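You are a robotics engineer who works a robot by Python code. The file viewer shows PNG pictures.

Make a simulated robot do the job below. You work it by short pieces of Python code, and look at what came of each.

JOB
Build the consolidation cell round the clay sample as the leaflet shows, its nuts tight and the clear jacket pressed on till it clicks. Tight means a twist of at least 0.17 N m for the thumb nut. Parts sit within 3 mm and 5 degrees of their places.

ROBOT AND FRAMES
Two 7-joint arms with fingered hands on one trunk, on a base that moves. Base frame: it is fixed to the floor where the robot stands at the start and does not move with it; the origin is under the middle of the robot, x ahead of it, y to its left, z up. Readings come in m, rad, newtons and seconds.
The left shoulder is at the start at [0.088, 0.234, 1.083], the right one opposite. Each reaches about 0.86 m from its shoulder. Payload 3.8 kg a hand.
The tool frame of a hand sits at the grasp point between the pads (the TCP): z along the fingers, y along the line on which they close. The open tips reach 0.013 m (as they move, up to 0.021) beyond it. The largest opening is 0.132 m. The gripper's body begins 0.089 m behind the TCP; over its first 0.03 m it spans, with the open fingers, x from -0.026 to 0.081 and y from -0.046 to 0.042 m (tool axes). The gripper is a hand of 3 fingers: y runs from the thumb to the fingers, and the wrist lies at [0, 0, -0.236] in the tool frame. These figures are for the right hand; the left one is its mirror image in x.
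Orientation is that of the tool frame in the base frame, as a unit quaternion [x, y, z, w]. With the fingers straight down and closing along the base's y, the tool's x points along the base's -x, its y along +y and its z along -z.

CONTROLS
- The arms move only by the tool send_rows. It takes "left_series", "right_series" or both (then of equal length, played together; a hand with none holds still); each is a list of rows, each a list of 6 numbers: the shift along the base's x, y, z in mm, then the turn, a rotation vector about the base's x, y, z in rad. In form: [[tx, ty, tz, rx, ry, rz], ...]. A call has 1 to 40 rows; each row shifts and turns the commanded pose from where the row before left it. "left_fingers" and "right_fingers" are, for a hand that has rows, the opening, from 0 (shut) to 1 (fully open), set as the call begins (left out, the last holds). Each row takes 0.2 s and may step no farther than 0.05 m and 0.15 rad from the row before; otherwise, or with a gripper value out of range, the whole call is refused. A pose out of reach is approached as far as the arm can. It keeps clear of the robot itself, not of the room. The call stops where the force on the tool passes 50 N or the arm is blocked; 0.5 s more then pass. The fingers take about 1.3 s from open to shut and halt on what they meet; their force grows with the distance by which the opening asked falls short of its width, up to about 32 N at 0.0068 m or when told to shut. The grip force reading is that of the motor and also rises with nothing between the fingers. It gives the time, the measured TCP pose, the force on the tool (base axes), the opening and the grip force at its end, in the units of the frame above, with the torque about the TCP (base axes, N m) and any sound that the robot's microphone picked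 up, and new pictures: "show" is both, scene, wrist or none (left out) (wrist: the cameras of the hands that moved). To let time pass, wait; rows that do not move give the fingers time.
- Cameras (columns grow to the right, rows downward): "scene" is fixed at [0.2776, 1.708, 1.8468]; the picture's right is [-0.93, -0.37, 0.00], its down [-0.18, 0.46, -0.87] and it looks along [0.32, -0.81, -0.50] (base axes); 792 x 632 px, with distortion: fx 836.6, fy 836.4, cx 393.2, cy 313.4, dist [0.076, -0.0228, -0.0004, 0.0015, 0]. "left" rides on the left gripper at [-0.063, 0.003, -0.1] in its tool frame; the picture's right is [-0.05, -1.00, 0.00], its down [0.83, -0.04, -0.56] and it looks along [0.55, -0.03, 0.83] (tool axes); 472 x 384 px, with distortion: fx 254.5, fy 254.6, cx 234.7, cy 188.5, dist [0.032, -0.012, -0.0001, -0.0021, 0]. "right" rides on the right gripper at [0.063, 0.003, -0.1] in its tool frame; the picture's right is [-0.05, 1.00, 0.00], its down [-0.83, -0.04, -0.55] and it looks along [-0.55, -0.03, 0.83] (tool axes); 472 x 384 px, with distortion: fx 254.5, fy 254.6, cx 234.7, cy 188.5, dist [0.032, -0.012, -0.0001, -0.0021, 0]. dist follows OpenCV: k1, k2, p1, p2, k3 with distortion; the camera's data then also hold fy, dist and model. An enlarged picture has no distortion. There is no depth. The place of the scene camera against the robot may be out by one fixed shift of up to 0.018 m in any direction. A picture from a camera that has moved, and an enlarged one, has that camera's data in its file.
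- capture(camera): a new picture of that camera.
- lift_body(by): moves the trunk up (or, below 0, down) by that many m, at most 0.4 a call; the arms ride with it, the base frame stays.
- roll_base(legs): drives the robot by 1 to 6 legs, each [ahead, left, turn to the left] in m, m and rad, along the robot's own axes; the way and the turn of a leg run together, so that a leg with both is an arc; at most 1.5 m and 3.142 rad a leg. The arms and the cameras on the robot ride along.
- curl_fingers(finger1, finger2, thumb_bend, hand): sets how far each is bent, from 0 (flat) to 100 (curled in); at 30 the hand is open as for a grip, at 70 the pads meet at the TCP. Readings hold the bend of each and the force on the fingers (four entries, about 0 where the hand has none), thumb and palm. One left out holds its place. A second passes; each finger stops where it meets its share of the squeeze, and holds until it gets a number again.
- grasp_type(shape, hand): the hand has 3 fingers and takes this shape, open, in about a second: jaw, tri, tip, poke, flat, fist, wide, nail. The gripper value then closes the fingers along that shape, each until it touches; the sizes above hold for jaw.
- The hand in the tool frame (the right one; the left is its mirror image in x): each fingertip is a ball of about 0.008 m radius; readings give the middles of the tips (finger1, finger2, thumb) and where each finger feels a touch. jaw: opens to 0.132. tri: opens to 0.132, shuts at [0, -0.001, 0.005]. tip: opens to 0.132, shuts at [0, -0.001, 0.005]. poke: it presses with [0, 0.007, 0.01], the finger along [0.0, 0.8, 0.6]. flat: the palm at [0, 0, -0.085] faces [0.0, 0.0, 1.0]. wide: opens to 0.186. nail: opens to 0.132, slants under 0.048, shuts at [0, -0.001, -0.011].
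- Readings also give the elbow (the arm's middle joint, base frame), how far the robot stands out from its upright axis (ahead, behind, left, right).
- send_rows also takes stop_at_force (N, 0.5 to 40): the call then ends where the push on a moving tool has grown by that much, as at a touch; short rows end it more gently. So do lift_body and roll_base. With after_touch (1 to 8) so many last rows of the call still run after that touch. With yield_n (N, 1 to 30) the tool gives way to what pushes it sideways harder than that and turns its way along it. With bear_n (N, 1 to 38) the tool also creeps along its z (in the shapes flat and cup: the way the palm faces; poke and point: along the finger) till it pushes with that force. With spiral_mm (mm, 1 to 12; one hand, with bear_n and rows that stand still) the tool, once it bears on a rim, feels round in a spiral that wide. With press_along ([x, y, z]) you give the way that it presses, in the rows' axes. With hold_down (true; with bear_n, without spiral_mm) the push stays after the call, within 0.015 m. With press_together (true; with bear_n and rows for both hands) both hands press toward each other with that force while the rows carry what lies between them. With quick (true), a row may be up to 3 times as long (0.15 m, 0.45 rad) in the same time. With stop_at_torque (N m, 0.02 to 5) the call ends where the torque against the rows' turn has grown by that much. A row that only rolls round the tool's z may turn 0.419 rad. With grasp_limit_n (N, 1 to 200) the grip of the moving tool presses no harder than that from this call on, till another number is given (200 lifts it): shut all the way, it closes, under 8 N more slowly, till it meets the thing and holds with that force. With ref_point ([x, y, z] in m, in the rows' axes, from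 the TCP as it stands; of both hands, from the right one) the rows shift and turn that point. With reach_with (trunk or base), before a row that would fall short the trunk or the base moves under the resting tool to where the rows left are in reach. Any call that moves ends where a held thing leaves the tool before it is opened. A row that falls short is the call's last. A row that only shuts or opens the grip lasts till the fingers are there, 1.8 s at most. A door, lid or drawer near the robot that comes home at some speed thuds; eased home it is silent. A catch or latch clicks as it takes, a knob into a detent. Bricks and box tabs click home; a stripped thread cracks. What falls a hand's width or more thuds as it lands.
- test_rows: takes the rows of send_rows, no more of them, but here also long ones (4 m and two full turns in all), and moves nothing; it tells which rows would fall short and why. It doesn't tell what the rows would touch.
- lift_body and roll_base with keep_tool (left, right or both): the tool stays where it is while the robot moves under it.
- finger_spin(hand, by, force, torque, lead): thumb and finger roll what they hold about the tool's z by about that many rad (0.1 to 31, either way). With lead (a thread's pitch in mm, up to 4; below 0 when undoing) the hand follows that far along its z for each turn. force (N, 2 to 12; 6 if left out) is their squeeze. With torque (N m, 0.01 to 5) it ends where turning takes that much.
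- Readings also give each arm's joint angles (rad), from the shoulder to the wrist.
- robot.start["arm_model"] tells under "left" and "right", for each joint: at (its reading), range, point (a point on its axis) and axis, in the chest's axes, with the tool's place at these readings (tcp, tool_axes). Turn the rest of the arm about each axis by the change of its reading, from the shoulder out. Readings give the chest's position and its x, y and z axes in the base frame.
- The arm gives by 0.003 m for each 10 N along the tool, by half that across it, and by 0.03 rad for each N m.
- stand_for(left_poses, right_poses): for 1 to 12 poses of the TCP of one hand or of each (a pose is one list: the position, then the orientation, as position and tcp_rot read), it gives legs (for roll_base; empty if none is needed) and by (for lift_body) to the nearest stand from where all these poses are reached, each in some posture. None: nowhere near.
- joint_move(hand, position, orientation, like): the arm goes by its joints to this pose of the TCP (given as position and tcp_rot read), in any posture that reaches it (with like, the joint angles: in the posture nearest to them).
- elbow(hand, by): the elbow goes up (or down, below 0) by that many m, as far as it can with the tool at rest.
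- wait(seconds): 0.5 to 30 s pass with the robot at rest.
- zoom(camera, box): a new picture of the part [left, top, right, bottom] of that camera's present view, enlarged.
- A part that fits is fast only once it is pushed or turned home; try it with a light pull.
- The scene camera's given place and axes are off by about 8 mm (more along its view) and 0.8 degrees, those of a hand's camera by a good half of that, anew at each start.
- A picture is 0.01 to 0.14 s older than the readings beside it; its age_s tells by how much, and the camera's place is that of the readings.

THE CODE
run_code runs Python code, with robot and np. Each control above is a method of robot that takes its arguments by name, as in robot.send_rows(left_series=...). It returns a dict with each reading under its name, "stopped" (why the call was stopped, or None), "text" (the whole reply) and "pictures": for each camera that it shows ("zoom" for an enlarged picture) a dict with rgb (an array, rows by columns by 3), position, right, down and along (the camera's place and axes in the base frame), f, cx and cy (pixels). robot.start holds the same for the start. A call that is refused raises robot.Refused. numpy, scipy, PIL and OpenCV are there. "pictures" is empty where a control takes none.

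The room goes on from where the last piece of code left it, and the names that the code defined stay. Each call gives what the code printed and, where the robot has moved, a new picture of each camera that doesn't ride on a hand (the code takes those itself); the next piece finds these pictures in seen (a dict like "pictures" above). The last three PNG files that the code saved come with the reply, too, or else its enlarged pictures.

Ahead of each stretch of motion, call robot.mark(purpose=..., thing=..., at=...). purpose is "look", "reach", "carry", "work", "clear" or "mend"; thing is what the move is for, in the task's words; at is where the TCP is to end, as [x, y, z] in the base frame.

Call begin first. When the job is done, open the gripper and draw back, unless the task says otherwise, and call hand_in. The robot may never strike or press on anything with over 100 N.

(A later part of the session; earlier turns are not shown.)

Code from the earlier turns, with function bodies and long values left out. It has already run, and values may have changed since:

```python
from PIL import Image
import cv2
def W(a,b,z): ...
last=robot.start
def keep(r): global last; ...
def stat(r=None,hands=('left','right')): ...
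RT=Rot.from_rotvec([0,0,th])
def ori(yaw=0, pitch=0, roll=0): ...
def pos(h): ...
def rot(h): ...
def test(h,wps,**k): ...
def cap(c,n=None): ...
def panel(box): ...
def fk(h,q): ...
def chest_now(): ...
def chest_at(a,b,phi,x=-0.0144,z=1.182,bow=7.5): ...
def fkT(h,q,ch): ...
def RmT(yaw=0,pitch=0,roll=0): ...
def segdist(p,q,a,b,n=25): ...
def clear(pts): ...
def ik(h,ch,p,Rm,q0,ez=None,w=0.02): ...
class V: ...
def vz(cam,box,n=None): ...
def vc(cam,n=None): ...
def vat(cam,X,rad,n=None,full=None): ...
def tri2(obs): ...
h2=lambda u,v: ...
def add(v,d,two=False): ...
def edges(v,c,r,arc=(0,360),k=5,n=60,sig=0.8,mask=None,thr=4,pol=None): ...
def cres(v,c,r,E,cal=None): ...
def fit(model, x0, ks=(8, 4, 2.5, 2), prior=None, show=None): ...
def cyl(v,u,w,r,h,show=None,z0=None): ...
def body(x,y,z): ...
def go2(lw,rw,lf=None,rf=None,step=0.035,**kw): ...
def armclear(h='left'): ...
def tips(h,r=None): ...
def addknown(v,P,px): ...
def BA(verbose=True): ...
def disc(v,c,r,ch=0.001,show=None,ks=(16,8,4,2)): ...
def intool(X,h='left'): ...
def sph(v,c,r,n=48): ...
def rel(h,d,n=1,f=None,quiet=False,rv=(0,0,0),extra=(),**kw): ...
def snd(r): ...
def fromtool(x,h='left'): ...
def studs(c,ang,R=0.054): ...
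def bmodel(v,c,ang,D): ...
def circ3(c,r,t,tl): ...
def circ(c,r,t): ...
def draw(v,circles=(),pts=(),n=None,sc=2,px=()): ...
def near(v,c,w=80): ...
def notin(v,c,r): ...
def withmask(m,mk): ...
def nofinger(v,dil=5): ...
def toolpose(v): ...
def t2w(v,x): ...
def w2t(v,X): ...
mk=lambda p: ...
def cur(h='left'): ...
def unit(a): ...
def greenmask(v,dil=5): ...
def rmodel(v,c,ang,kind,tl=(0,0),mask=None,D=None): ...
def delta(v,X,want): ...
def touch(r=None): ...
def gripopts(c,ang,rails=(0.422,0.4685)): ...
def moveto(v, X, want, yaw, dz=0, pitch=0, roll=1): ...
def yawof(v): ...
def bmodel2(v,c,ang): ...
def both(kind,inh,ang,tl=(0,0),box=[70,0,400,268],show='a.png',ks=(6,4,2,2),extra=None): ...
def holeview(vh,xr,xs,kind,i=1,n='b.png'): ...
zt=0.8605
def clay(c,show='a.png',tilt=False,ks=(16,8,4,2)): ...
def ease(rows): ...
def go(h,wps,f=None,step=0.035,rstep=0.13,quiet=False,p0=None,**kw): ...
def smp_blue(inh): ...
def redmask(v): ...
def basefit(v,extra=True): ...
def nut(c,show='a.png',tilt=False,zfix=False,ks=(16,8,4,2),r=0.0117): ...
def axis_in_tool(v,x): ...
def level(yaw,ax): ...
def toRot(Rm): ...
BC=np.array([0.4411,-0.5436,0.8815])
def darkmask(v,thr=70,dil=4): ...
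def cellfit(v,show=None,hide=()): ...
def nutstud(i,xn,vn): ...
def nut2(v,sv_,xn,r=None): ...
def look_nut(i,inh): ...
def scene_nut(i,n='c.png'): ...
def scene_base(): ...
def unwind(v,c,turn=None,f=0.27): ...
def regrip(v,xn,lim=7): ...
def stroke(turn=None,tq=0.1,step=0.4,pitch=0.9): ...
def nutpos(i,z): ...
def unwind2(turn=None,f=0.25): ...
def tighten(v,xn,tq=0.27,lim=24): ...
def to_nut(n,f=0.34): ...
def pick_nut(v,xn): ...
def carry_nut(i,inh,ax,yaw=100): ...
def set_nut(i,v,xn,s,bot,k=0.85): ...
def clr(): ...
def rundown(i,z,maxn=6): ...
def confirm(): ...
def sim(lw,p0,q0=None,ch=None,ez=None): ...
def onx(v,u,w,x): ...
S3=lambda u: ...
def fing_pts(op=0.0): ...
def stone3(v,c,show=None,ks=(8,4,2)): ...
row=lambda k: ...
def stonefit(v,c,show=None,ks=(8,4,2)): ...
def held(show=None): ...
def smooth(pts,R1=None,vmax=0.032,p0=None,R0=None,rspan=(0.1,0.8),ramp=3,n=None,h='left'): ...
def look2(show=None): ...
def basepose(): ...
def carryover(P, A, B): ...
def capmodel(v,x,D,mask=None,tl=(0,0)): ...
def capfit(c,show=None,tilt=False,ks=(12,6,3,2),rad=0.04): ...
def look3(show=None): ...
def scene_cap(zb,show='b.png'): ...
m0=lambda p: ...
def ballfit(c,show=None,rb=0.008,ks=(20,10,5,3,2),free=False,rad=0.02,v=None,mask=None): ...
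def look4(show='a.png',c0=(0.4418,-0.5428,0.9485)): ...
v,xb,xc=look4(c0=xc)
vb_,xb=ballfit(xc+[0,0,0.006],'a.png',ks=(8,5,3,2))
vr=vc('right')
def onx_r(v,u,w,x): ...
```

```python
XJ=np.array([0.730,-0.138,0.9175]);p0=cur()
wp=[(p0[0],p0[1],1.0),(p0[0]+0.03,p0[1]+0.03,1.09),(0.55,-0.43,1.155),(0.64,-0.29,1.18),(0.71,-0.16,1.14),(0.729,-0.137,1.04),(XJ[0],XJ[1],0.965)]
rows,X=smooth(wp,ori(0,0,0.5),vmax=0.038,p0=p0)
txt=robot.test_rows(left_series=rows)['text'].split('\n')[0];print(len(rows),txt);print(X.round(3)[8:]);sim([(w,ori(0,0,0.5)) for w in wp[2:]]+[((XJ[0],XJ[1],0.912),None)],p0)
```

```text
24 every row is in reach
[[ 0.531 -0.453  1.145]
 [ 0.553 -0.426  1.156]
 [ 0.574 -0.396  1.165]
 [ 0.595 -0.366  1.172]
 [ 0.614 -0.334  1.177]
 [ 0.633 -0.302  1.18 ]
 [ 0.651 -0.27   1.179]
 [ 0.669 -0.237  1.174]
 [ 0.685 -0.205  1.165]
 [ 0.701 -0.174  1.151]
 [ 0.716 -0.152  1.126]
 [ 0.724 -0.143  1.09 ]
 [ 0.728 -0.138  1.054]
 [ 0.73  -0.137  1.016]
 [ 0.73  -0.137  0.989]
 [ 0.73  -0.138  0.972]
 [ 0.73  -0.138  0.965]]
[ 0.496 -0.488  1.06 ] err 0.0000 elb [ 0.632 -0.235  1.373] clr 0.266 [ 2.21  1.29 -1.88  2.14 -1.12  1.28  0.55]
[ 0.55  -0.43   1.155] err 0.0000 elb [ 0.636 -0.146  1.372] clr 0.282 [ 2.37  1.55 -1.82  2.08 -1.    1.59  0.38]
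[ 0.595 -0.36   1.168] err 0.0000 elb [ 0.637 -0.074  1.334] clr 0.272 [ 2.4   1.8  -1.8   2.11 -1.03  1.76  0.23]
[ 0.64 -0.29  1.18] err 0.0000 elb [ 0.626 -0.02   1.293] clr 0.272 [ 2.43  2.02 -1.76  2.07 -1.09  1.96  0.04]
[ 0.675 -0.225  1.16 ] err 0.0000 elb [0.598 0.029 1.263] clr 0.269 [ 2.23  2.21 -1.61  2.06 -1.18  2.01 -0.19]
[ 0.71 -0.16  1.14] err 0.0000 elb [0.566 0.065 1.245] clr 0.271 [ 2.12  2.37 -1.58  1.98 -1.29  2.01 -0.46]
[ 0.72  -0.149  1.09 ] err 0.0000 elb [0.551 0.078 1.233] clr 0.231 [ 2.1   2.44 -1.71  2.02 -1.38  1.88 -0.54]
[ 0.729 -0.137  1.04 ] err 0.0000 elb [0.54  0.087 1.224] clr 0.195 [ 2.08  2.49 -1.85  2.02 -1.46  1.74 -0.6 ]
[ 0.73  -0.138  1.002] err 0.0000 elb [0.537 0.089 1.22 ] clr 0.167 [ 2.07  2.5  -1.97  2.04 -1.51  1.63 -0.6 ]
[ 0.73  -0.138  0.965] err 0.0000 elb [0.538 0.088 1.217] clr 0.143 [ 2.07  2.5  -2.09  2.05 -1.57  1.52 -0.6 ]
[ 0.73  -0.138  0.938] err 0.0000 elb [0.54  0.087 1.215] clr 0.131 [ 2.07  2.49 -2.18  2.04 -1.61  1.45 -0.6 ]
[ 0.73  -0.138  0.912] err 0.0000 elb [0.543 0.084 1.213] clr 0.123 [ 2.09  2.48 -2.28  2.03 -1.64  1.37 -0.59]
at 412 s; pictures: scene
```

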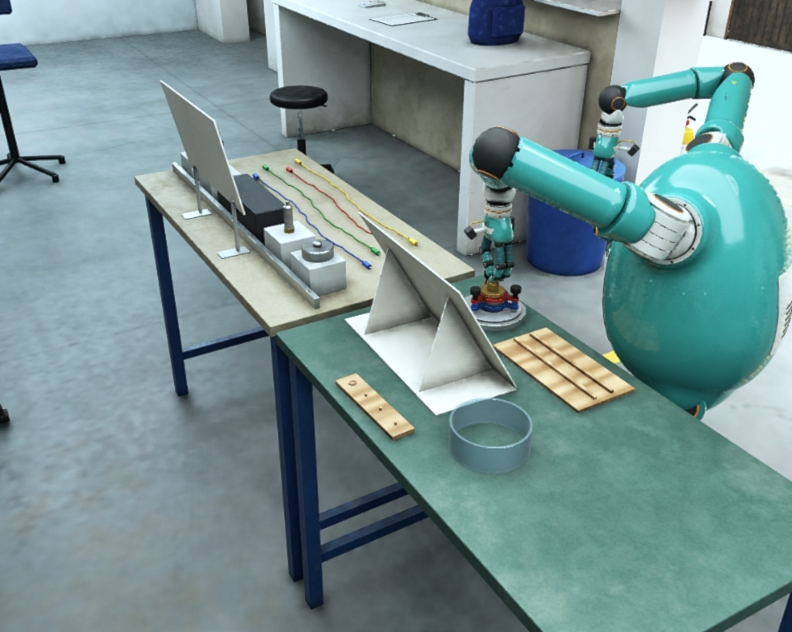

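```python
robot.mark(purpose='reach',thing='clear jacket',at=list(W(XJ[0],XJ[1],0.912)))
r=keep(robot.send_rows(left_series=rows,left_fingers=0.7));stat(r,('left',));snd(r);armclear()
assert not r['stopped']
r=keep(robot.grasp_type(shape='wide',hand='left'));stat(r,('left',));touch();print(r['left_bend'])
vf=vc('left');Image.fromarray(cv2.resize(vf.rgb,None,fx=3,fy=3,interpolation=cv2.INTER_CUBIC)).save('a.png')
vat('scene',XJ+[0,0,0.04],0.11,'b.png');vat('scene',[BC[0],BC[1],0.93],0.05,'c.png')
```

```text
t 417.0 stopped None | base [ 0.1476 -0.2813] -59.4 chest [ 0.1362 -0.2654  1.1837] bow -6.8 [-0.482, -0.001]
  left [ 0.7285 -0.1377  0.9651] yaw/pitch/roll [-0.1 -0.2  0.5] F [-0.4  0.6 -0.4] M [-0.03  0.    0.01] w 0.0891 g 0.1 elb [0.536  0.0783 1.2708] q [1.738, 2.426, -1.927, 2.07, -1.45, 1.332, -0.604]
   >> ["left joints allow a turn about the tool's z of: [2.269, -3.665]"]
arm clearance 0.143
t 417.9 stopped None | base [ 0.1476 -0.2813] -59.4 chest [ 0.1363 -0.2655  1.1837] bow -6.8 [-0.482, -0.001]
  left [ 0.7285 -0.1378  0.9654] yaw/pitch/roll [-0.1 -0.2  0.5] F [-0.3 -0.1 -0.5] M [0.02 0.02 0.03] w 0.1539 g 0.0 elb [0.536  0.0783 1.2708] q [1.74, 2.426, -1.927, 2.07, -1.45, 1.332, -0.604]
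[0.0, 0.0, 0.1, 0.0, 0.1, 0.1] [[-0.0118, 0.1012, -0.0115], [0.0116, 0.0999, -0.0109], [-0.0001, -0.0976, -0.0114]] []
[3.0, 5.0, 31.0]
at 418 s; pictures: scene, a.png, b.png, c.png
```

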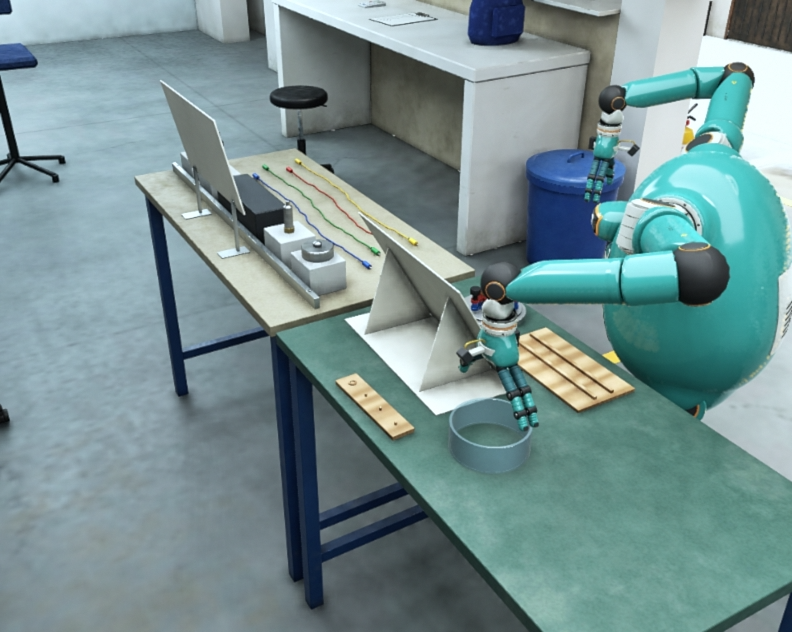

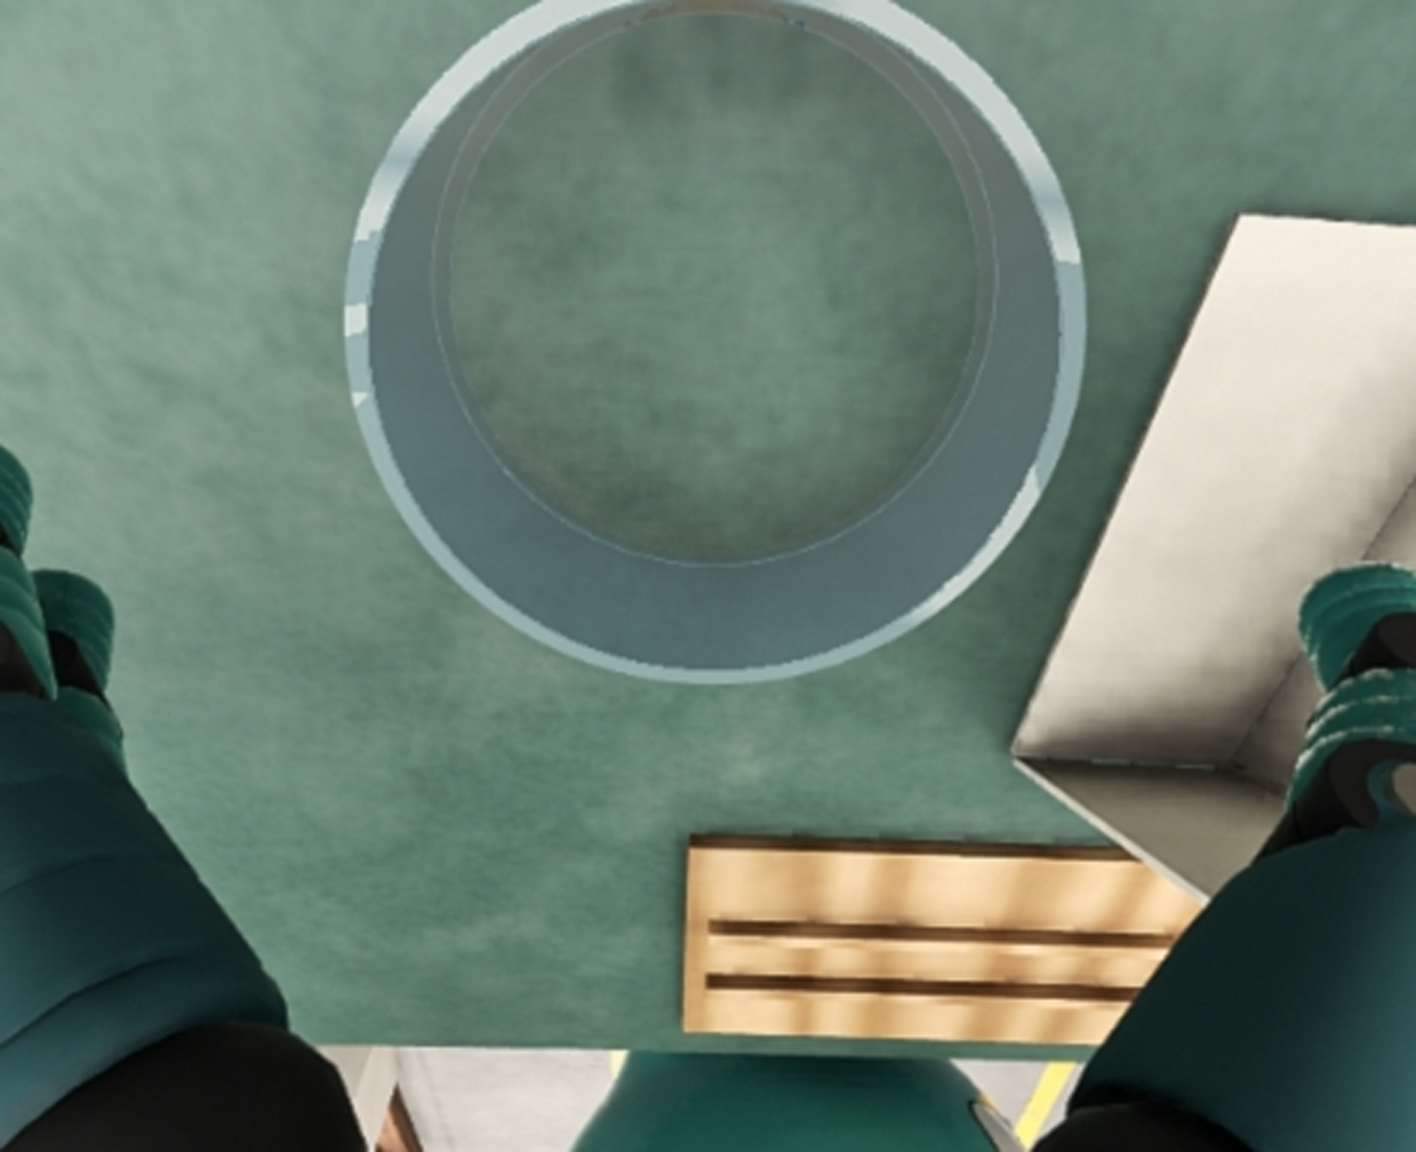

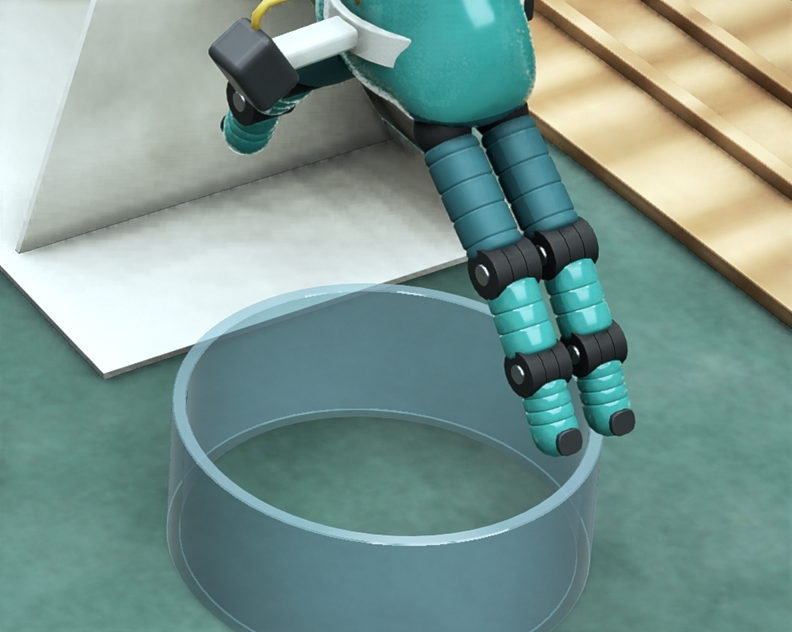

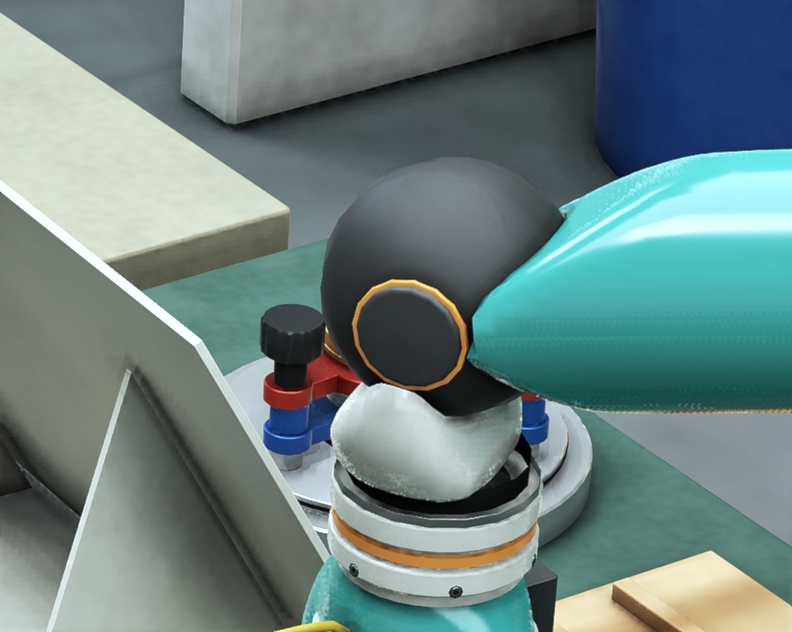

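```python
JD=[0.076,0.0712,0.057]
def jmodel(v,x,mask=None,tl=(0,0),bottom=True):
    kw=dict(mask=mask) if mask else {}
    m=[(v,(x[0],x[1],x[2],tl[0],tl[1]),JD[0],dict(n=160,**kw)),(v,(x[0],x[1],x[2],tl[0],tl[1]),JD[1],dict(n=160,**kw))]
    if bottom: m.append((v,(x[0]+tl[0]*JD[2],x[1]+tl[1]*JD[2],x[2]-JD[2],tl[0],tl[1]),JD[1],dict(n=120,arc=(60,300),**kw)))
    return m
v=vz('left',[95,0,380,232])
xx=fit(lambda x:[(v,(x[0],x[1],zt+x[2]),x[3],dict(n=160)),(v,(x[0],x[1],zt+x[2]),x[4],dict(n=160)),(v,(x[0],x[1],zt),x[4],dict(n=120,arc=(60,300)))],[0.73,-0.138,0.057,0.076,0.0712],ks=(5,4,3,2),show='a.png')
xj=np.array([xx[0],xx[1],zt+xx[2]]);print(w2t(v,xj))
```

```text
fit [ 0.7308 -0.138   0.0577  0.075   0.0703] med px 0.12 n [140, 112, 58]
[-0.0018  0.      0.0467]
at 418 s; pictures: a.png
```

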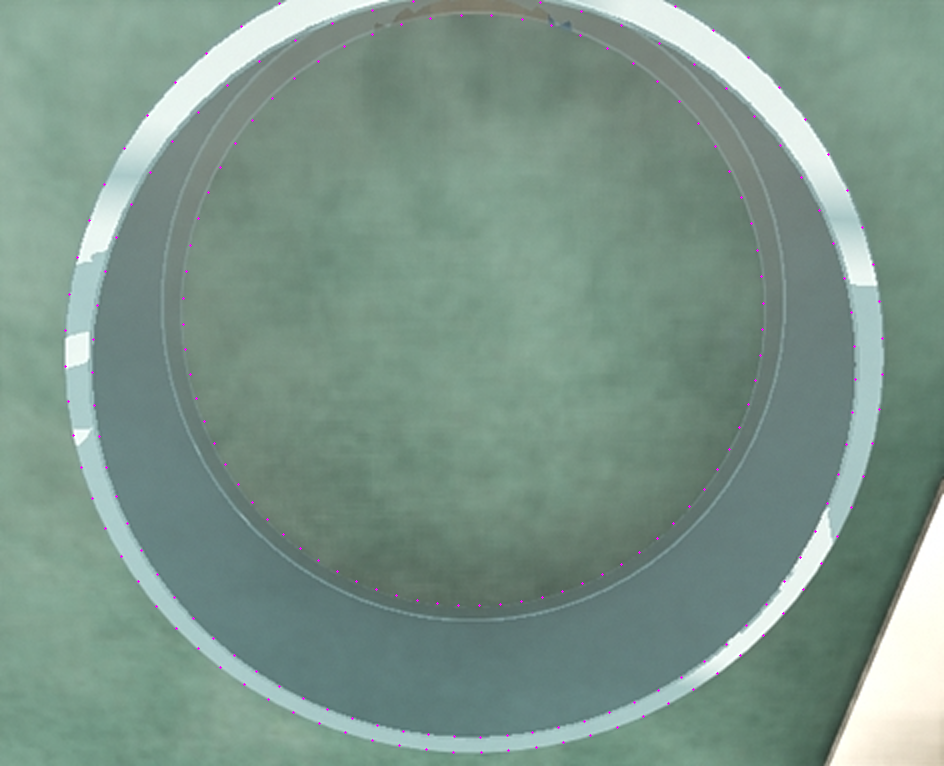

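```python
JD=[0.075,0.0703,0.0577]
WJ=np.array([0,0.0,-0.008])
d=delta(v,xj,WJ);print(d)
rel('left',(d[0],d[1],d[2]+0.016),n=2,extra=[(0,0,-0.009),(0,0,-0.005),(0,0,-0.002)]);touch();armclear()
def jfit(c,show=None,tilt=False,ks=(6,4,3,2),mask=None,bottom=True):
    v=vc('left');nf=nofinger(v,3);m=nf if mask is None else (lambda p: nf(p) and mask(p))
    if tilt: x=fit(lambda x:jmodel(v,x[:3],m,x[3:5],bottom),list(c[:3])+[0,0],ks=ks,show=show);print('tilt deg',np.degrees(x[3:]),'axis',axis_in_tool(v,x))
    else: x=fit(lambda x:jmodel(v,x,m,(0,0),bottom),c[:3],ks=ks,show=show)
    print('in tool',w2t(v,x[:3]));return v,x
v,xj=jfit(xj,'a.png')
d=delta(v,xj,WJ);print(d)
```

```text
[ 0.0021  0.0006 -0.0547]
t 419.3 stopped None | base [ 0.1476 -0.2813] -59.4 chest [ 0.1369 -0.2659  1.1842] bow -7.0 [-0.482, -0.001]
  left [ 0.7306 -0.1376  0.9104] yaw/pitch/roll [-0.1 -0.2  0.5] F [-0.   0.5 -0.3] M [-0.01  0.01  0.01] w 0.1855 g 0.1 elb [0.557  0.0657 1.2751] q [1.691, 2.351, -2.086, 2.046, -1.503, 1.124, -0.588]
   >> ["left joints allow a turn about the tool's z of: [2.269, -3.491]"]
[0.0, 0.1, 0.1, 0.0, 0.0, 0.1] [[-0.0123, 0.1021, -0.0121], [0.0117, 0.1024, -0.0129], [0.0006, -0.1021, -0.0156]] []
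arm clearance 0.122
fit [ 0.732  -0.1382  0.918 ] med px 0.21 n [139, 113, 78]
in tool [ 0.0002 -0.0003 -0.0084]
[-0.0002 -0.0003  0.0004]
at 419 s; pictures: scene, a.png
```

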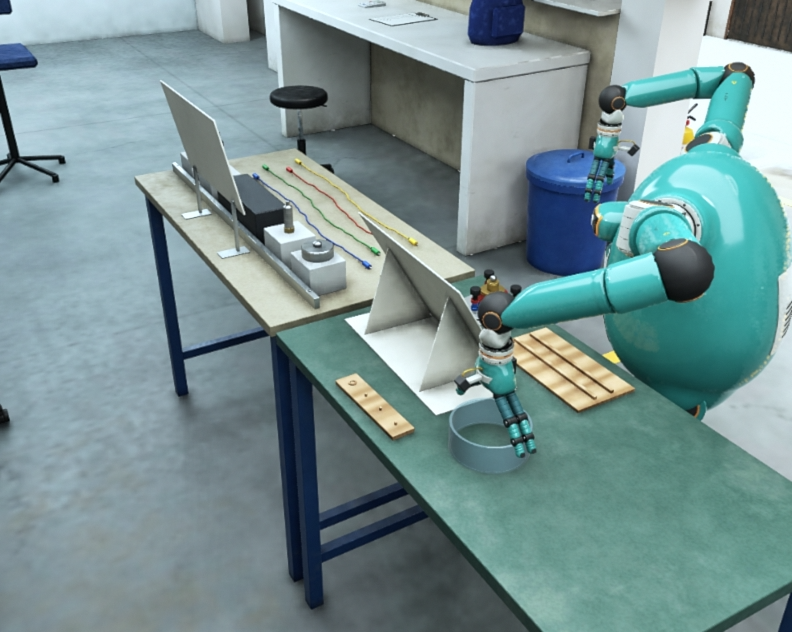

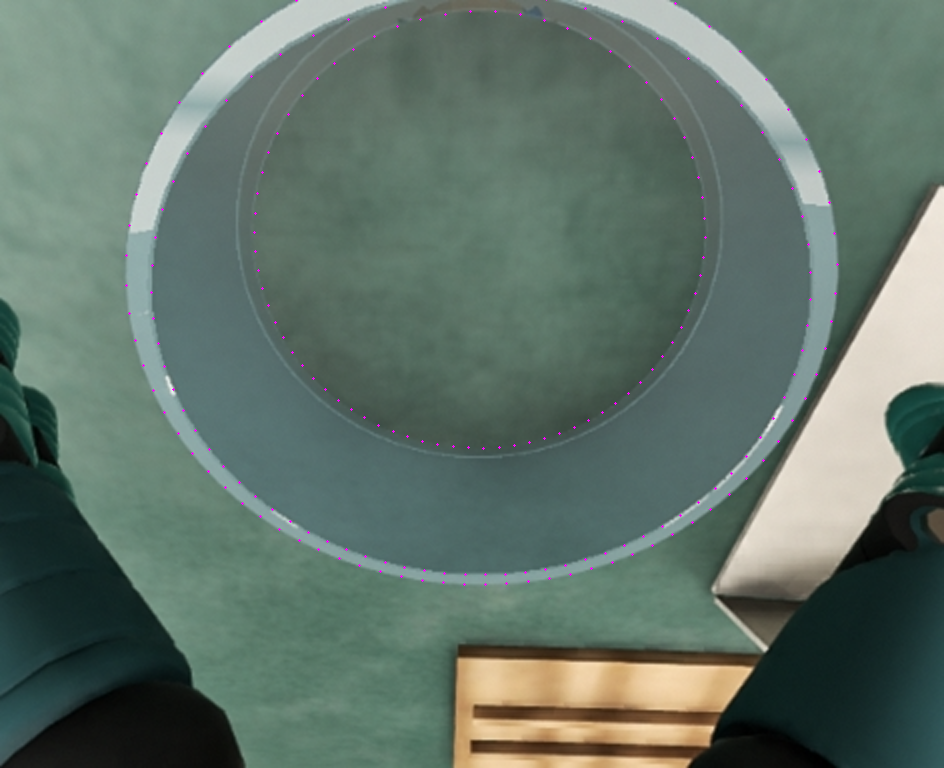

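```python
r=keep(robot.send_rows(left_series=[[0.]*6],left_fingers=0.0,grasp_limit_n=12));stat(r,('left',));touch()
r=keep(robot.send_rows(left_series=[[0.]*6]*2));stat(r,('left',));touch()
v,xj=jfit(xj,'a.png',tilt=True)
vat('scene',XJ+[0,0,0.02],0.1,'b.png')
```

```text
t 421.6 stopped None | base [ 0.1476 -0.2813] -59.4 chest [ 0.1367 -0.266   1.1842] bow -7.0 [-0.482, -0.001]
  left [ 0.7307 -0.1379  0.9108] yaw/pitch/roll [-0.1 -0.3  0.4] F [ 0.8 -0.5  3.2] M [-0.07  0.01 -0.01] w 0.1472 g 12.4 elb [0.5534 0.0681 1.2742] q [1.693, 2.354, -2.082, 2.047, -1.499, 1.126, -0.592]
[6.5, 6.3, 0.1, 0.0, 12.9, 0.0] [[-0.0116, 0.0801, 0.0019], [0.012, 0.0801, 0.0001], [-0.0005, -0.0843, -0.0012]] ['left_touch: [[-0.0111, 0.0733, -0.0061], [0.0112, 0.073, -0.0067], [-0.0009, -0.0772, -0.0061]]']
t 422.1 stopped None | base [ 0.1476 -0.2813] -59.4 chest [ 0.1366 -0.2661  1.1842] bow -7.0 [-0.482, -0.001]
  left [ 0.7307 -0.1379  0.9109] yaw/pitch/roll [-0.1 -0.3  0.5] F [-0.1 -0.7  2.8] M [-0.01  0.   -0.01] w 0.1469 g 11.7 elb [0.5534 0.0681 1.2742] q [1.693, 2.354, -2.082, 2.047, -1.501, 1.127, -0.59]
[6.4, 6.4, 0.0, 0.0, 13.2, 0.0] [[-0.0116, 0.0801, 0.0019], [0.0114, 0.0807, 0.0024], [-0.0005, -0.0843, -0.0012]] ['left_touch: [[-0.0111, 0.0724, -0.0064], [0.0109, 0.0734, -0.0057], [-0.0009, -0.0768, -0.007]]']
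fit [ 0.7317 -0.1383  0.9188 -0.0079 -0.001 ] med px 0.24 n [100, 142, 53]
tilt deg [-0.4506 -0.0586] axis [-0.0125  0.0099 -0.9999]
in tool [-0.0006  0.     -0.0071]
at 422 s; pictures: scene, a.png, b.png
```

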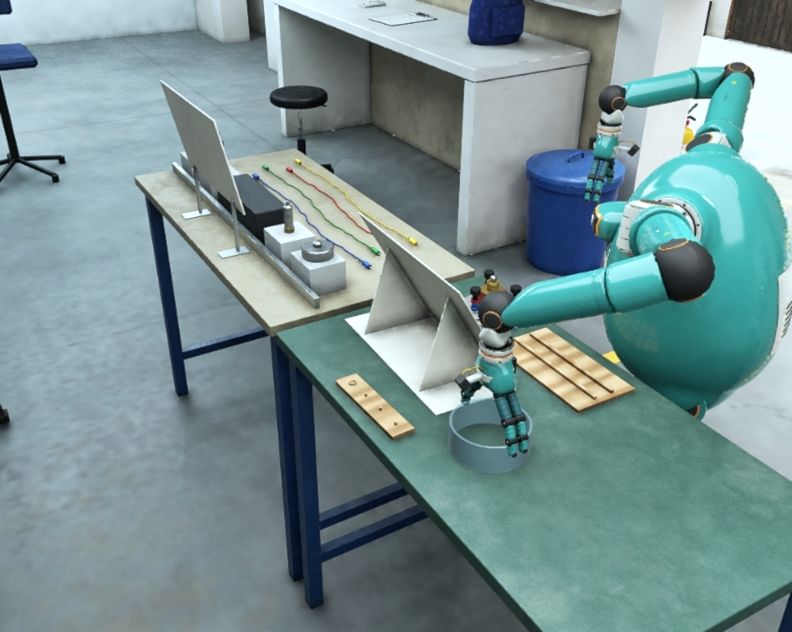

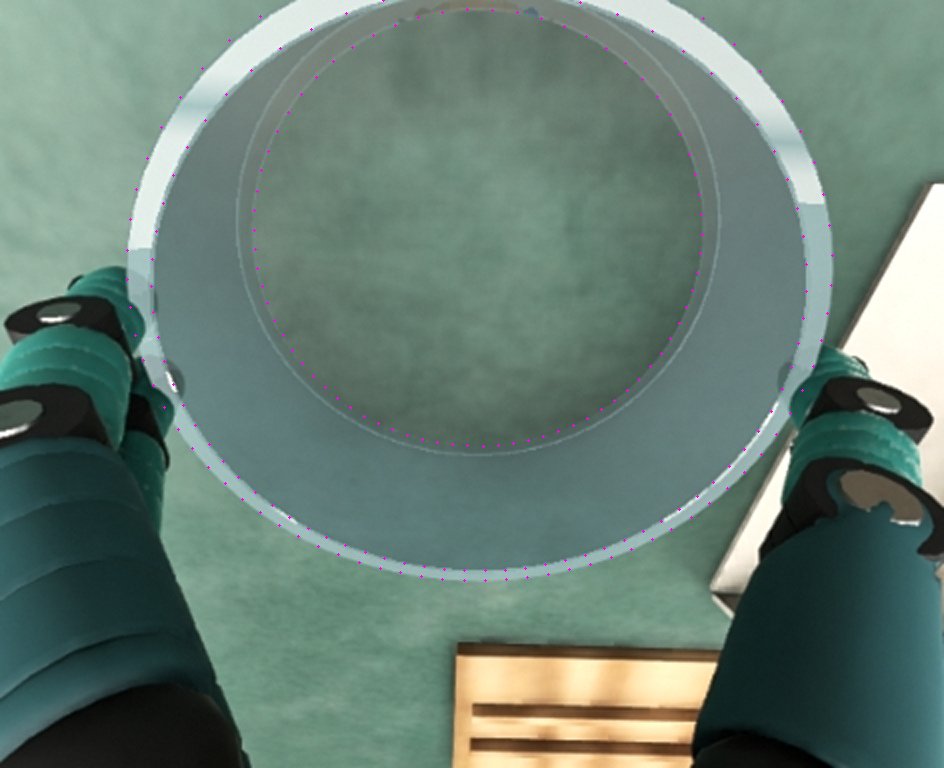

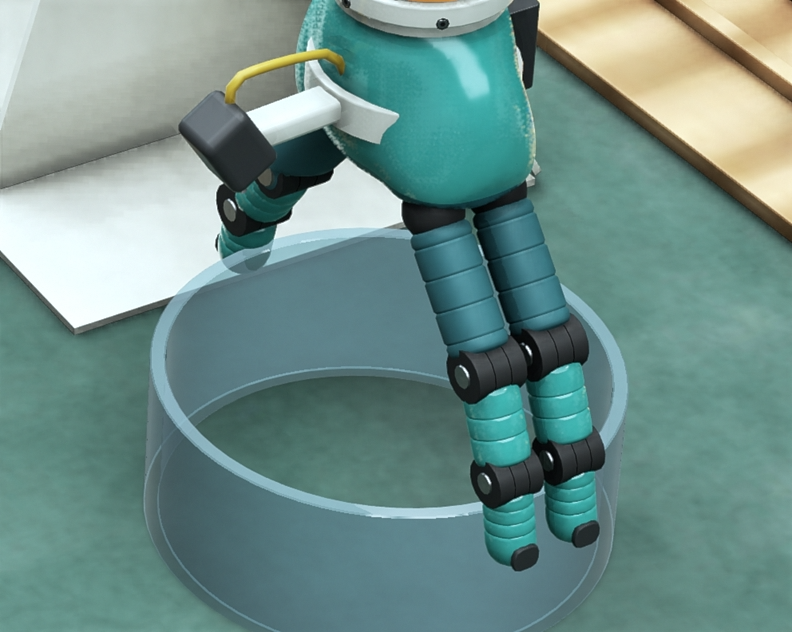

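```python
robot.mark(purpose='carry',thing='clear jacket',at=list(W(BC[0],BC[1],0.93)))
r=keep(robot.send_rows(left_series=[[0,0,z,0,0,0] for z in (2.,4.,5.,4.,2.)],grasp_limit_n=15,left_fingers=0.0));stat(r,('left',));snd(r);touch()
v,xj=jfit(t2w(vc('left'),[-0.0006,0,-0.007]),'a.png',tilt=True)
r=keep(robot.wait(seconds=1.5));stat(r,('left',));touch();print(r['left_mean force'])
v,xj=jfit(xj,'a.png',tilt=True)
```

```text
t 423.5 stopped None | base [ 0.1476 -0.2813] -59.4 chest [ 0.1369 -0.266   1.1842] bow -7.0 [-0.482, -0.001]
  left [ 0.7327 -0.1378  0.9276] yaw/pitch/roll [-0.1 -0.1  0.6] F [ 0.8 -0.  -1. ] M [-0.05  0.03 -0.01] w 0.146 g 15.0 elb [0.5551 0.0722 1.2734] q [1.686, 2.374, -2.021, 2.053, -1.478, 1.182, -0.599]
   >> ["left joints allow a turn about the tool's z of: [2.269, -3.491]"]
[7.9, 7.9, 0.0, 0.1, 15.9, 0.0] [[-0.0117, 0.0804, 0.0019], [0.0126, 0.08, 0.0015], [-0.0005, -0.0843, -0.0012]] ['left_touch: [[-0.0106, 0.0725, -0.0066], [0.011, 0.0731, -0.0058], [-0.0005, -0.0767, -0.0073]]']
fit [ 0.7329 -0.1379  0.9336 -0.0004 -0.0038] med px 0.29 n [101, 146, 55]
tilt deg [-0.0259 -0.2163] axis [-0.0061  0.0149 -0.9999]
in tool [-0.0006 -0.0004 -0.0067]
t 425.0 stopped None | base [ 0.1476 -0.2813] -59.4 chest [ 0.1369 -0.266   1.1842] bow -7.0 [-0.482, -0.001]
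  left [ 0.7328 -0.1377  0.9274] yaw/pitch/roll [-0.1 -0.1  0.6] F [-0.7 -0.1 -1.5] M [-0.01 -0.01  0.  ] w 0.146 g 15.0 elb [0.5551 0.0722 1.2734] q [1.686, 2.374, -2.023, 2.053, -1.478, 1.182, -0.599]
[7.9, 7.9, 0.0, 0.0, 15.9, 0.1] [[-0.0117, 0.0804, 0.0019], [0.0126, 0.08, 0.0015], [-0.0005, -0.0843, -0.0012]] ['left_touch: [[-0.0111, 0.0731, -0.0058], [0.0113, 0.0732, -0.0061], [-0.0012, -0.0769, -0.0071]]']
[-0.02, -0.12, -1.66]
fit [ 0.7331 -0.1381  0.9334 -0.0012 -0.0022] med px 0.32 n [101, 128, 29]
tilt deg [-0.0666 -0.1235] axis [-0.0066  0.0133 -0.9999]
in tool [-0.0006 -0.0005 -0.0067]
at 425 s; pictures: scene, a.png
```

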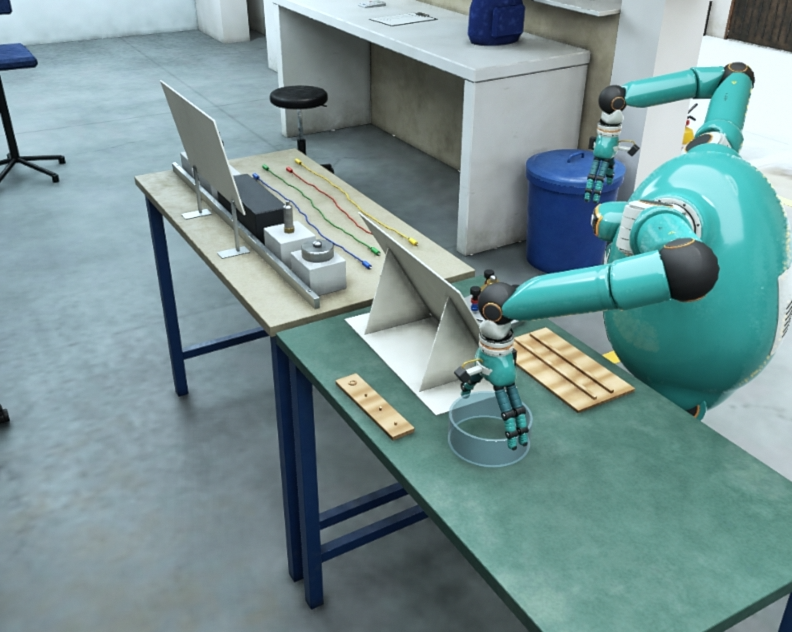

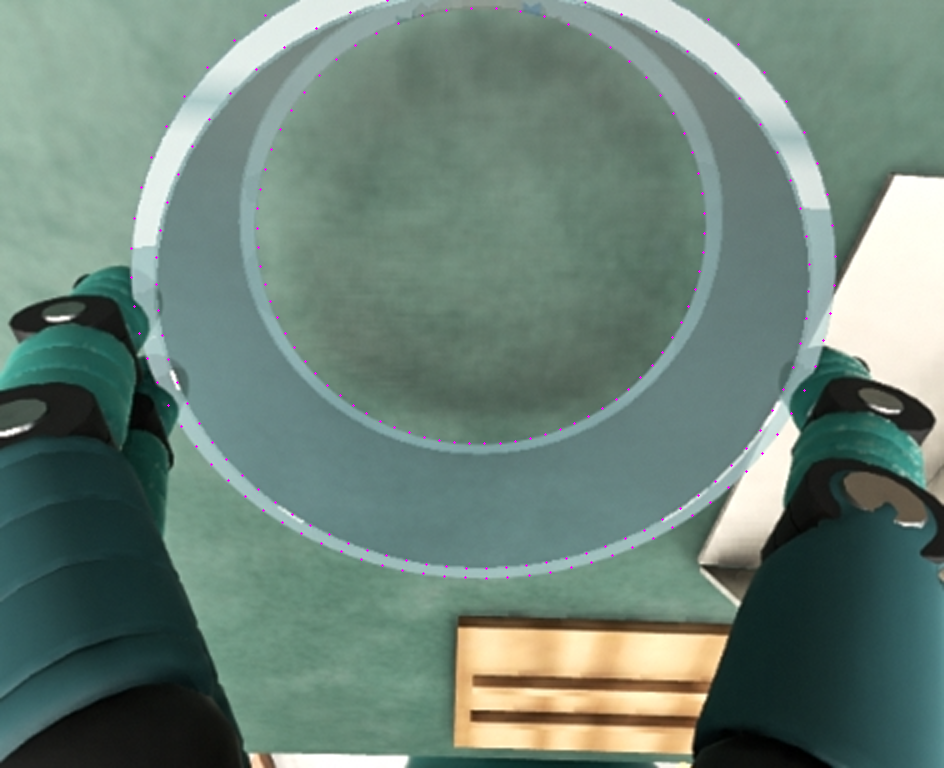

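```python
inj=w2t(v,xj[:3]);axj=np.array([-0.006,0.014,-1.]);axj/=np.linalg.norm(axj)
Rm=level(6,axj);tp=np.array([BC[0]+0.0003,BC[1]+0.0003,0.956+JD[2]])-Rm@inj;p0=cur()
wp=[(0.73,-0.136,1.0),(0.715,-0.135,1.10),(0.675,-0.18,1.175),(0.615,-0.31,1.195),(0.535,-0.44,1.165),(tp[0]+0.018,tp[1]+0.02,1.10),(tp[0],tp[1],1.045),tp]
rows,X=smooth(wp,toRot(Rm),vmax=0.03,ramp=4,p0=p0)
txt=robot.test_rows(left_series=rows)['text'].split('\n')[0];print(len(rows),txt)
pan=np.array([[0.575+0.155*s,b,0.8625+0.2605*s] for s in np.linspace(0,1,40) for b in np.linspace(-0.69,-0.26,60)])
t=np.linspace(0,6.283,36);body_=np.r_[np.c_[0.075*np.cos(t),0.075*np.sin(t),0*t-0.051],np.c_[0.075*np.cos(t),0.075*np.sin(t),0*t+0.007],[[0,-0.093,0],[0,0.09,0],[0.09,0,0.1]]]
from scipy.spatial import cKDTree
kd=cKDTree(pan);print([round(kd.query(x+body_)[0].min(),3) for x in X]);print(X.round(3)[-9:])
sim([(w,toRot(Rm)) for w in wp],p0)
```

```text
31 every row is in reach
[np.float64(0.087), np.float64(0.086), np.float64(0.082), np.float64(0.076), np.float64(0.07), np.float64(0.061), np.float64(0.049), np.float64(0.036), np.float64(0.032), np.float64(0.036), np.float64(0.032), np.float64(0.023), np.float64(0.016), np.float64(0.017), np.float64(0.024), np.float64(0.033), np.float64(0.045), np.float64(0.057), np.float64(0.067), np.float64(0.077), np.float64(0.087), np.float64(0.097), np.float64(0.107), np.float64(0.117), np.float64(0.125), np.float64(0.13), np.float64(0.13), np.float64(0.125), np.float64(0.116), np.float64(0.107), np.float64(0.101), np.float64(0.099)]
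[[ 0.502 -0.478  1.145]
 [ 0.484 -0.497  1.13 ]
 [ 0.467 -0.514  1.112]
 [ 0.453 -0.529  1.089]
 [ 0.443 -0.54   1.063]
 [ 0.441 -0.543  1.04 ]
 [ 0.441 -0.543  1.022]
 [ 0.441 -0.543  1.012]
 [ 0.441 -0.543  1.007]]
[ 0.731 -0.137  0.963] err 0.0000 elb [0.54  0.077 1.277] clr 0.143 [ 1.69  2.42 -1.91  2.06 -1.43  1.3  -0.57]
[ 0.73  -0.136  1.   ] err 0.0000 elb [0.532 0.082 1.278] clr 0.165 [ 1.7   2.44 -1.79  2.06 -1.39  1.42 -0.52]
[ 0.722 -0.136  1.05 ] err 0.0000 elb [0.525 0.086 1.28 ] clr 0.203 [ 1.72  2.47 -1.64  2.05 -1.32  1.58 -0.52]
[ 0.715 -0.135  1.1  ] err 0.0000 elb [0.524 0.086 1.282] clr 0.246 [ 1.73  2.47 -1.48  2.02 -1.25  1.73 -0.5 ]
[ 0.695 -0.158  1.138] err 0.0000 elb [0.536 0.077 1.286] clr 0.272 [ 1.75  2.42 -1.35  2.04 -1.17  1.84 -0.39]
[ 0.675 -0.18   1.175] err 0.0000 elb [0.553 0.063 1.292] clr 0.302 [ 1.76  2.35 -1.21  2.04 -1.09  1.95 -0.26]
[ 0.645 -0.245  1.185] err 0.0000 elb [0.593 0.021 1.302] clr 0.296 [ 1.78  2.16 -1.13  2.09 -1.02  1.94  0.01]
[ 0.615 -0.31   1.195] err 0.0000 elb [ 0.631 -0.04   1.312] clr 0.282 [ 1.82  1.94 -1.09  2.08 -0.98  1.94  0.25]
[ 0.575 -0.375  1.18 ] err 0.0000 elb [ 0.654 -0.107  1.319] clr 0.254 [ 1.84  1.71 -1.1   2.11 -0.99  1.86  0.48]
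[ 0.535 -0.44   1.165] err 0.0000 elb [ 0.662 -0.185  1.323] clr 0.224 [ 1.86  1.47 -1.14  2.06 -1.04  1.8   0.65]
[ 0.497 -0.481  1.132] err 0.0000 elb [ 0.659 -0.239  1.318] clr 0.209 [ 1.85  1.31 -1.19  2.06 -1.11  1.71  0.78]
[ 0.459 -0.523  1.1  ] err 0.0000 elb [ 0.646 -0.296  1.308] clr 0.203 [ 1.83  1.13 -1.24  2.02 -1.19  1.64  0.88]
[ 0.45  -0.533  1.072] err 0.0000 elb [ 0.644 -0.31   1.296] clr 0.193 [ 1.8   1.08 -1.27  2.02 -1.25  1.6   0.91]
[ 0.441 -0.543  1.045] err 0.0000 elb [ 0.641 -0.325  1.283] clr 0.183 [ 1.76  1.03 -1.3   2.02 -1.31  1.55  0.94]
[ 0.441 -0.543  1.026] err 0.0000 elb [ 0.642 -0.327  1.274] clr 0.174 [ 1.73  1.02 -1.32  2.03 -1.35  1.52  0.95]
[ 0.441 -0.543  1.007] err 0.0000 elb [ 0.644 -0.329  1.264] clr 0.165 [ 1.7   1.01 -1.34  2.04 -1.39  1.5   0.95]
at 425 s; pictures: scene
```

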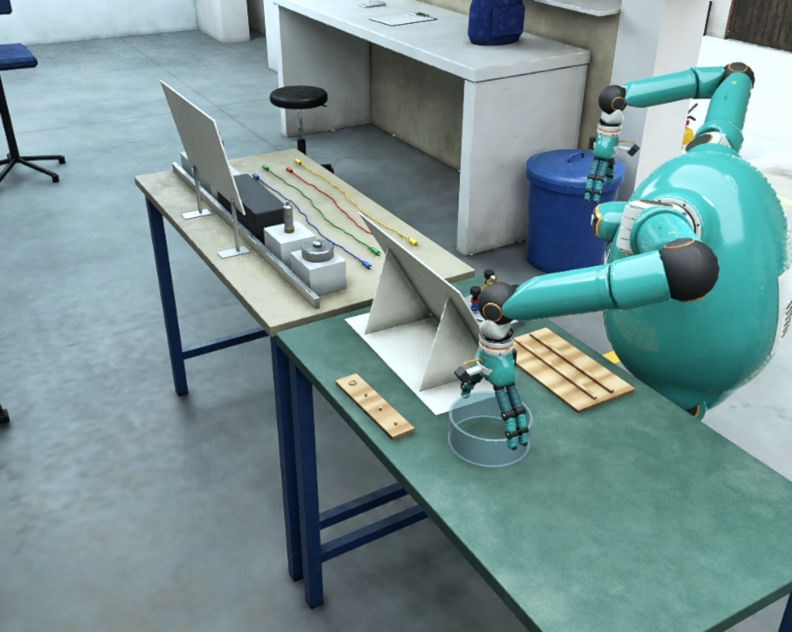

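```python
wp=[(0.73,-0.133,1.0),(0.712,-0.127,1.11),(0.672,-0.165,1.20),(0.612,-0.29,1.222),(0.535,-0.43,1.18),(tp[0]+0.018,tp[1]+0.02,1.10),(tp[0],tp[1],1.045),tp]
rows,X=smooth(wp,toRot(Rm),vmax=0.03,ramp=4,p0=p0)
txt=robot.test_rows(left_series=rows)['text'].split('\n')[0];cl=min(kd.query(x+body_)[0].min() for x in X);print(len(rows),txt,cl)
if txt.startswith('every') and cl>0.035:
    r=keep(robot.send_rows(left_series=rows));stat(r,('left',));snd(r);touch();armclear()
    v,xj=jfit(t2w(vc('left'),inj),'a.png',tilt=True,ks=(4,3,2))
    vat('scene',[BC[0],BC[1],0.95],0.09,'b.png')
```

```text
33 left hand would fall short: row 27, 28, 29, 30 (row 27: joint 2 at its end (1 is at the shoulder); short by 0.029 m and 0.0 rad; another posture of the arm reaches the last pose; with reach_with the robot looks for a place from which the rows are in reach) 0.039924163011879586
at 425 s; pictures: scene
```

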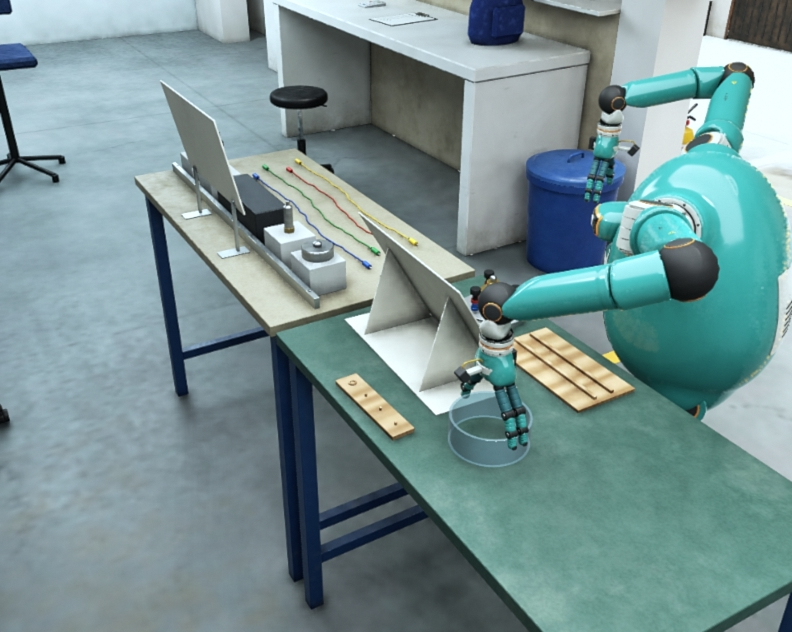

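```python
down=[[0,0,-20.,0,0,0]]*4
for k,wq in enumerate([
 [(0.73,-0.134,1.0),(0.715,-0.132,1.11),(0.685,-0.165,1.198),(0.625,-0.29,1.215),(0.545,-0.43,1.175)],
 [(0.73,-0.134,1.0),(0.725,-0.132,1.11),(0.70,-0.165,1.21),(0.645,-0.29,1.222),(0.555,-0.43,1.18)],
 [(0.73,-0.134,1.0),(0.71,-0.132,1.10),(0.665,-0.165,1.18),(0.605,-0.29,1.195),(0.53,-0.43,1.16)],
 [(0.73,-0.134,1.0),(0.70,-0.132,1.09),(0.655,-0.165,1.165),(0.60,-0.29,1.18),(0.53,-0.43,1.15)],
 [(0.735,-0.134,1.0),(0.735,-0.132,1.11),(0.72,-0.16,1.21),(0.665,-0.29,1.225),(0.57,-0.43,1.185)],
 ]):
    wp=wq+[(tp[0]+0.018,tp[1]+0.02,1.10),(tp[0],tp[1],1.045),tp]
    rows,X=smooth(wp,toRot(Rm),vmax=0.03,ramp=4,p0=p0)
    txt=robot.test_rows(left_series=rows+down)['text'].split('\n')[0];cl=min(kd.query(x+body_)[0].min() for x in X);print(k,len(rows),round(cl,3),txt[:170])
```

```text
0 33 0.035 every row is in reach
1 33 0.035 left hand would fall short: row 27, 28, 29, 30, 35, 36, 37 (row 27: joint 2 at its end (1 is at the shoulder); short by 0.028 m and 0.0 rad; another posture of the arm re
2 32 0.033 every row is in reach
3 31 0.033 every row is in reach
4 34 0.035 left hand would fall short: row 28, 29, 30, 31, 36, 37, 38 (row 28: joint 2 at its end (1 is at the shoulder); short by 0.031 m and 0.0 rad; another posture of the arm re
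at 425 s; pictures: scene
```

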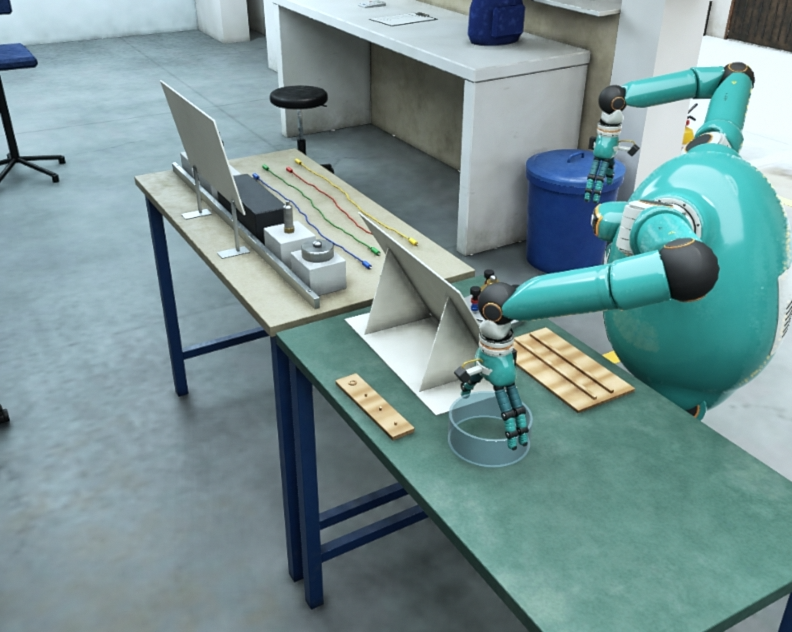

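```python
wp=[(0.73,-0.134,1.0),(0.70,-0.132,1.09),(0.655,-0.165,1.165),(0.60,-0.29,1.18),(0.53,-0.43,1.15),(tp[0]+0.018,tp[1]+0.02,1.10),(tp[0],tp[1],1.045),tp]
rows,X=smooth(wp,toRot(Rm),vmax=0.03,ramp=4,p0=p0)
r=keep(robot.send_rows(left_series=rows));stat(r,('left',));snd(r);touch();armclear()
v,xj=jfit(t2w(vc('left'),inj),'a.png',tilt=True,ks=(4,3,2))
vat('scene',[BC[0],BC[1],0.95],0.09,'b.png')
```

```text
t 431.5 stopped None | base [ 0.1476 -0.2813] -59.4 chest [ 0.1374 -0.2646  1.1848] bow -6.7 [-0.482, -0.001]
  left [ 0.4402 -0.5425  1.0079] yaw/pitch/roll [ 6.2 -0.5  0.5] F [-0.7 -0.1 -0.6] M [-0.    0.02  0.03] w 0.1435 g 15.1 elb [ 0.6459 -0.328   1.2479] q [1.639, 0.993, -1.264, 2.046, -1.417, 1.553, 0.972]
   >> ["left joints allow a turn about the tool's z of: [3.84, -2.094]"]
[7.7, 8.0, 0.1, 0.1, 15.6, 0.1] [[-0.012, 0.079, 0.0029], [0.0121, 0.0792, 0.0027], [-0.0003, -0.0853, -0.0018]] ['left_touch: [[-0.0112, 0.0721, -0.0046], [0.0109, 0.0717, -0.004], [-0.0008, -0.0782, -0.0068]]']
arm clearance 0.151
fit [ 0.4421 -0.5445  1.0136  0.0002 -0.0047] med px 0.30 n [99, 136, 105]
tilt deg [ 0.0104 -0.2685] axis [-0.0111  0.0149 -0.9998]
in tool [-0.0012 -0.0014 -0.0058]
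at 432 s; pictures: scene, a.png, b.png
```

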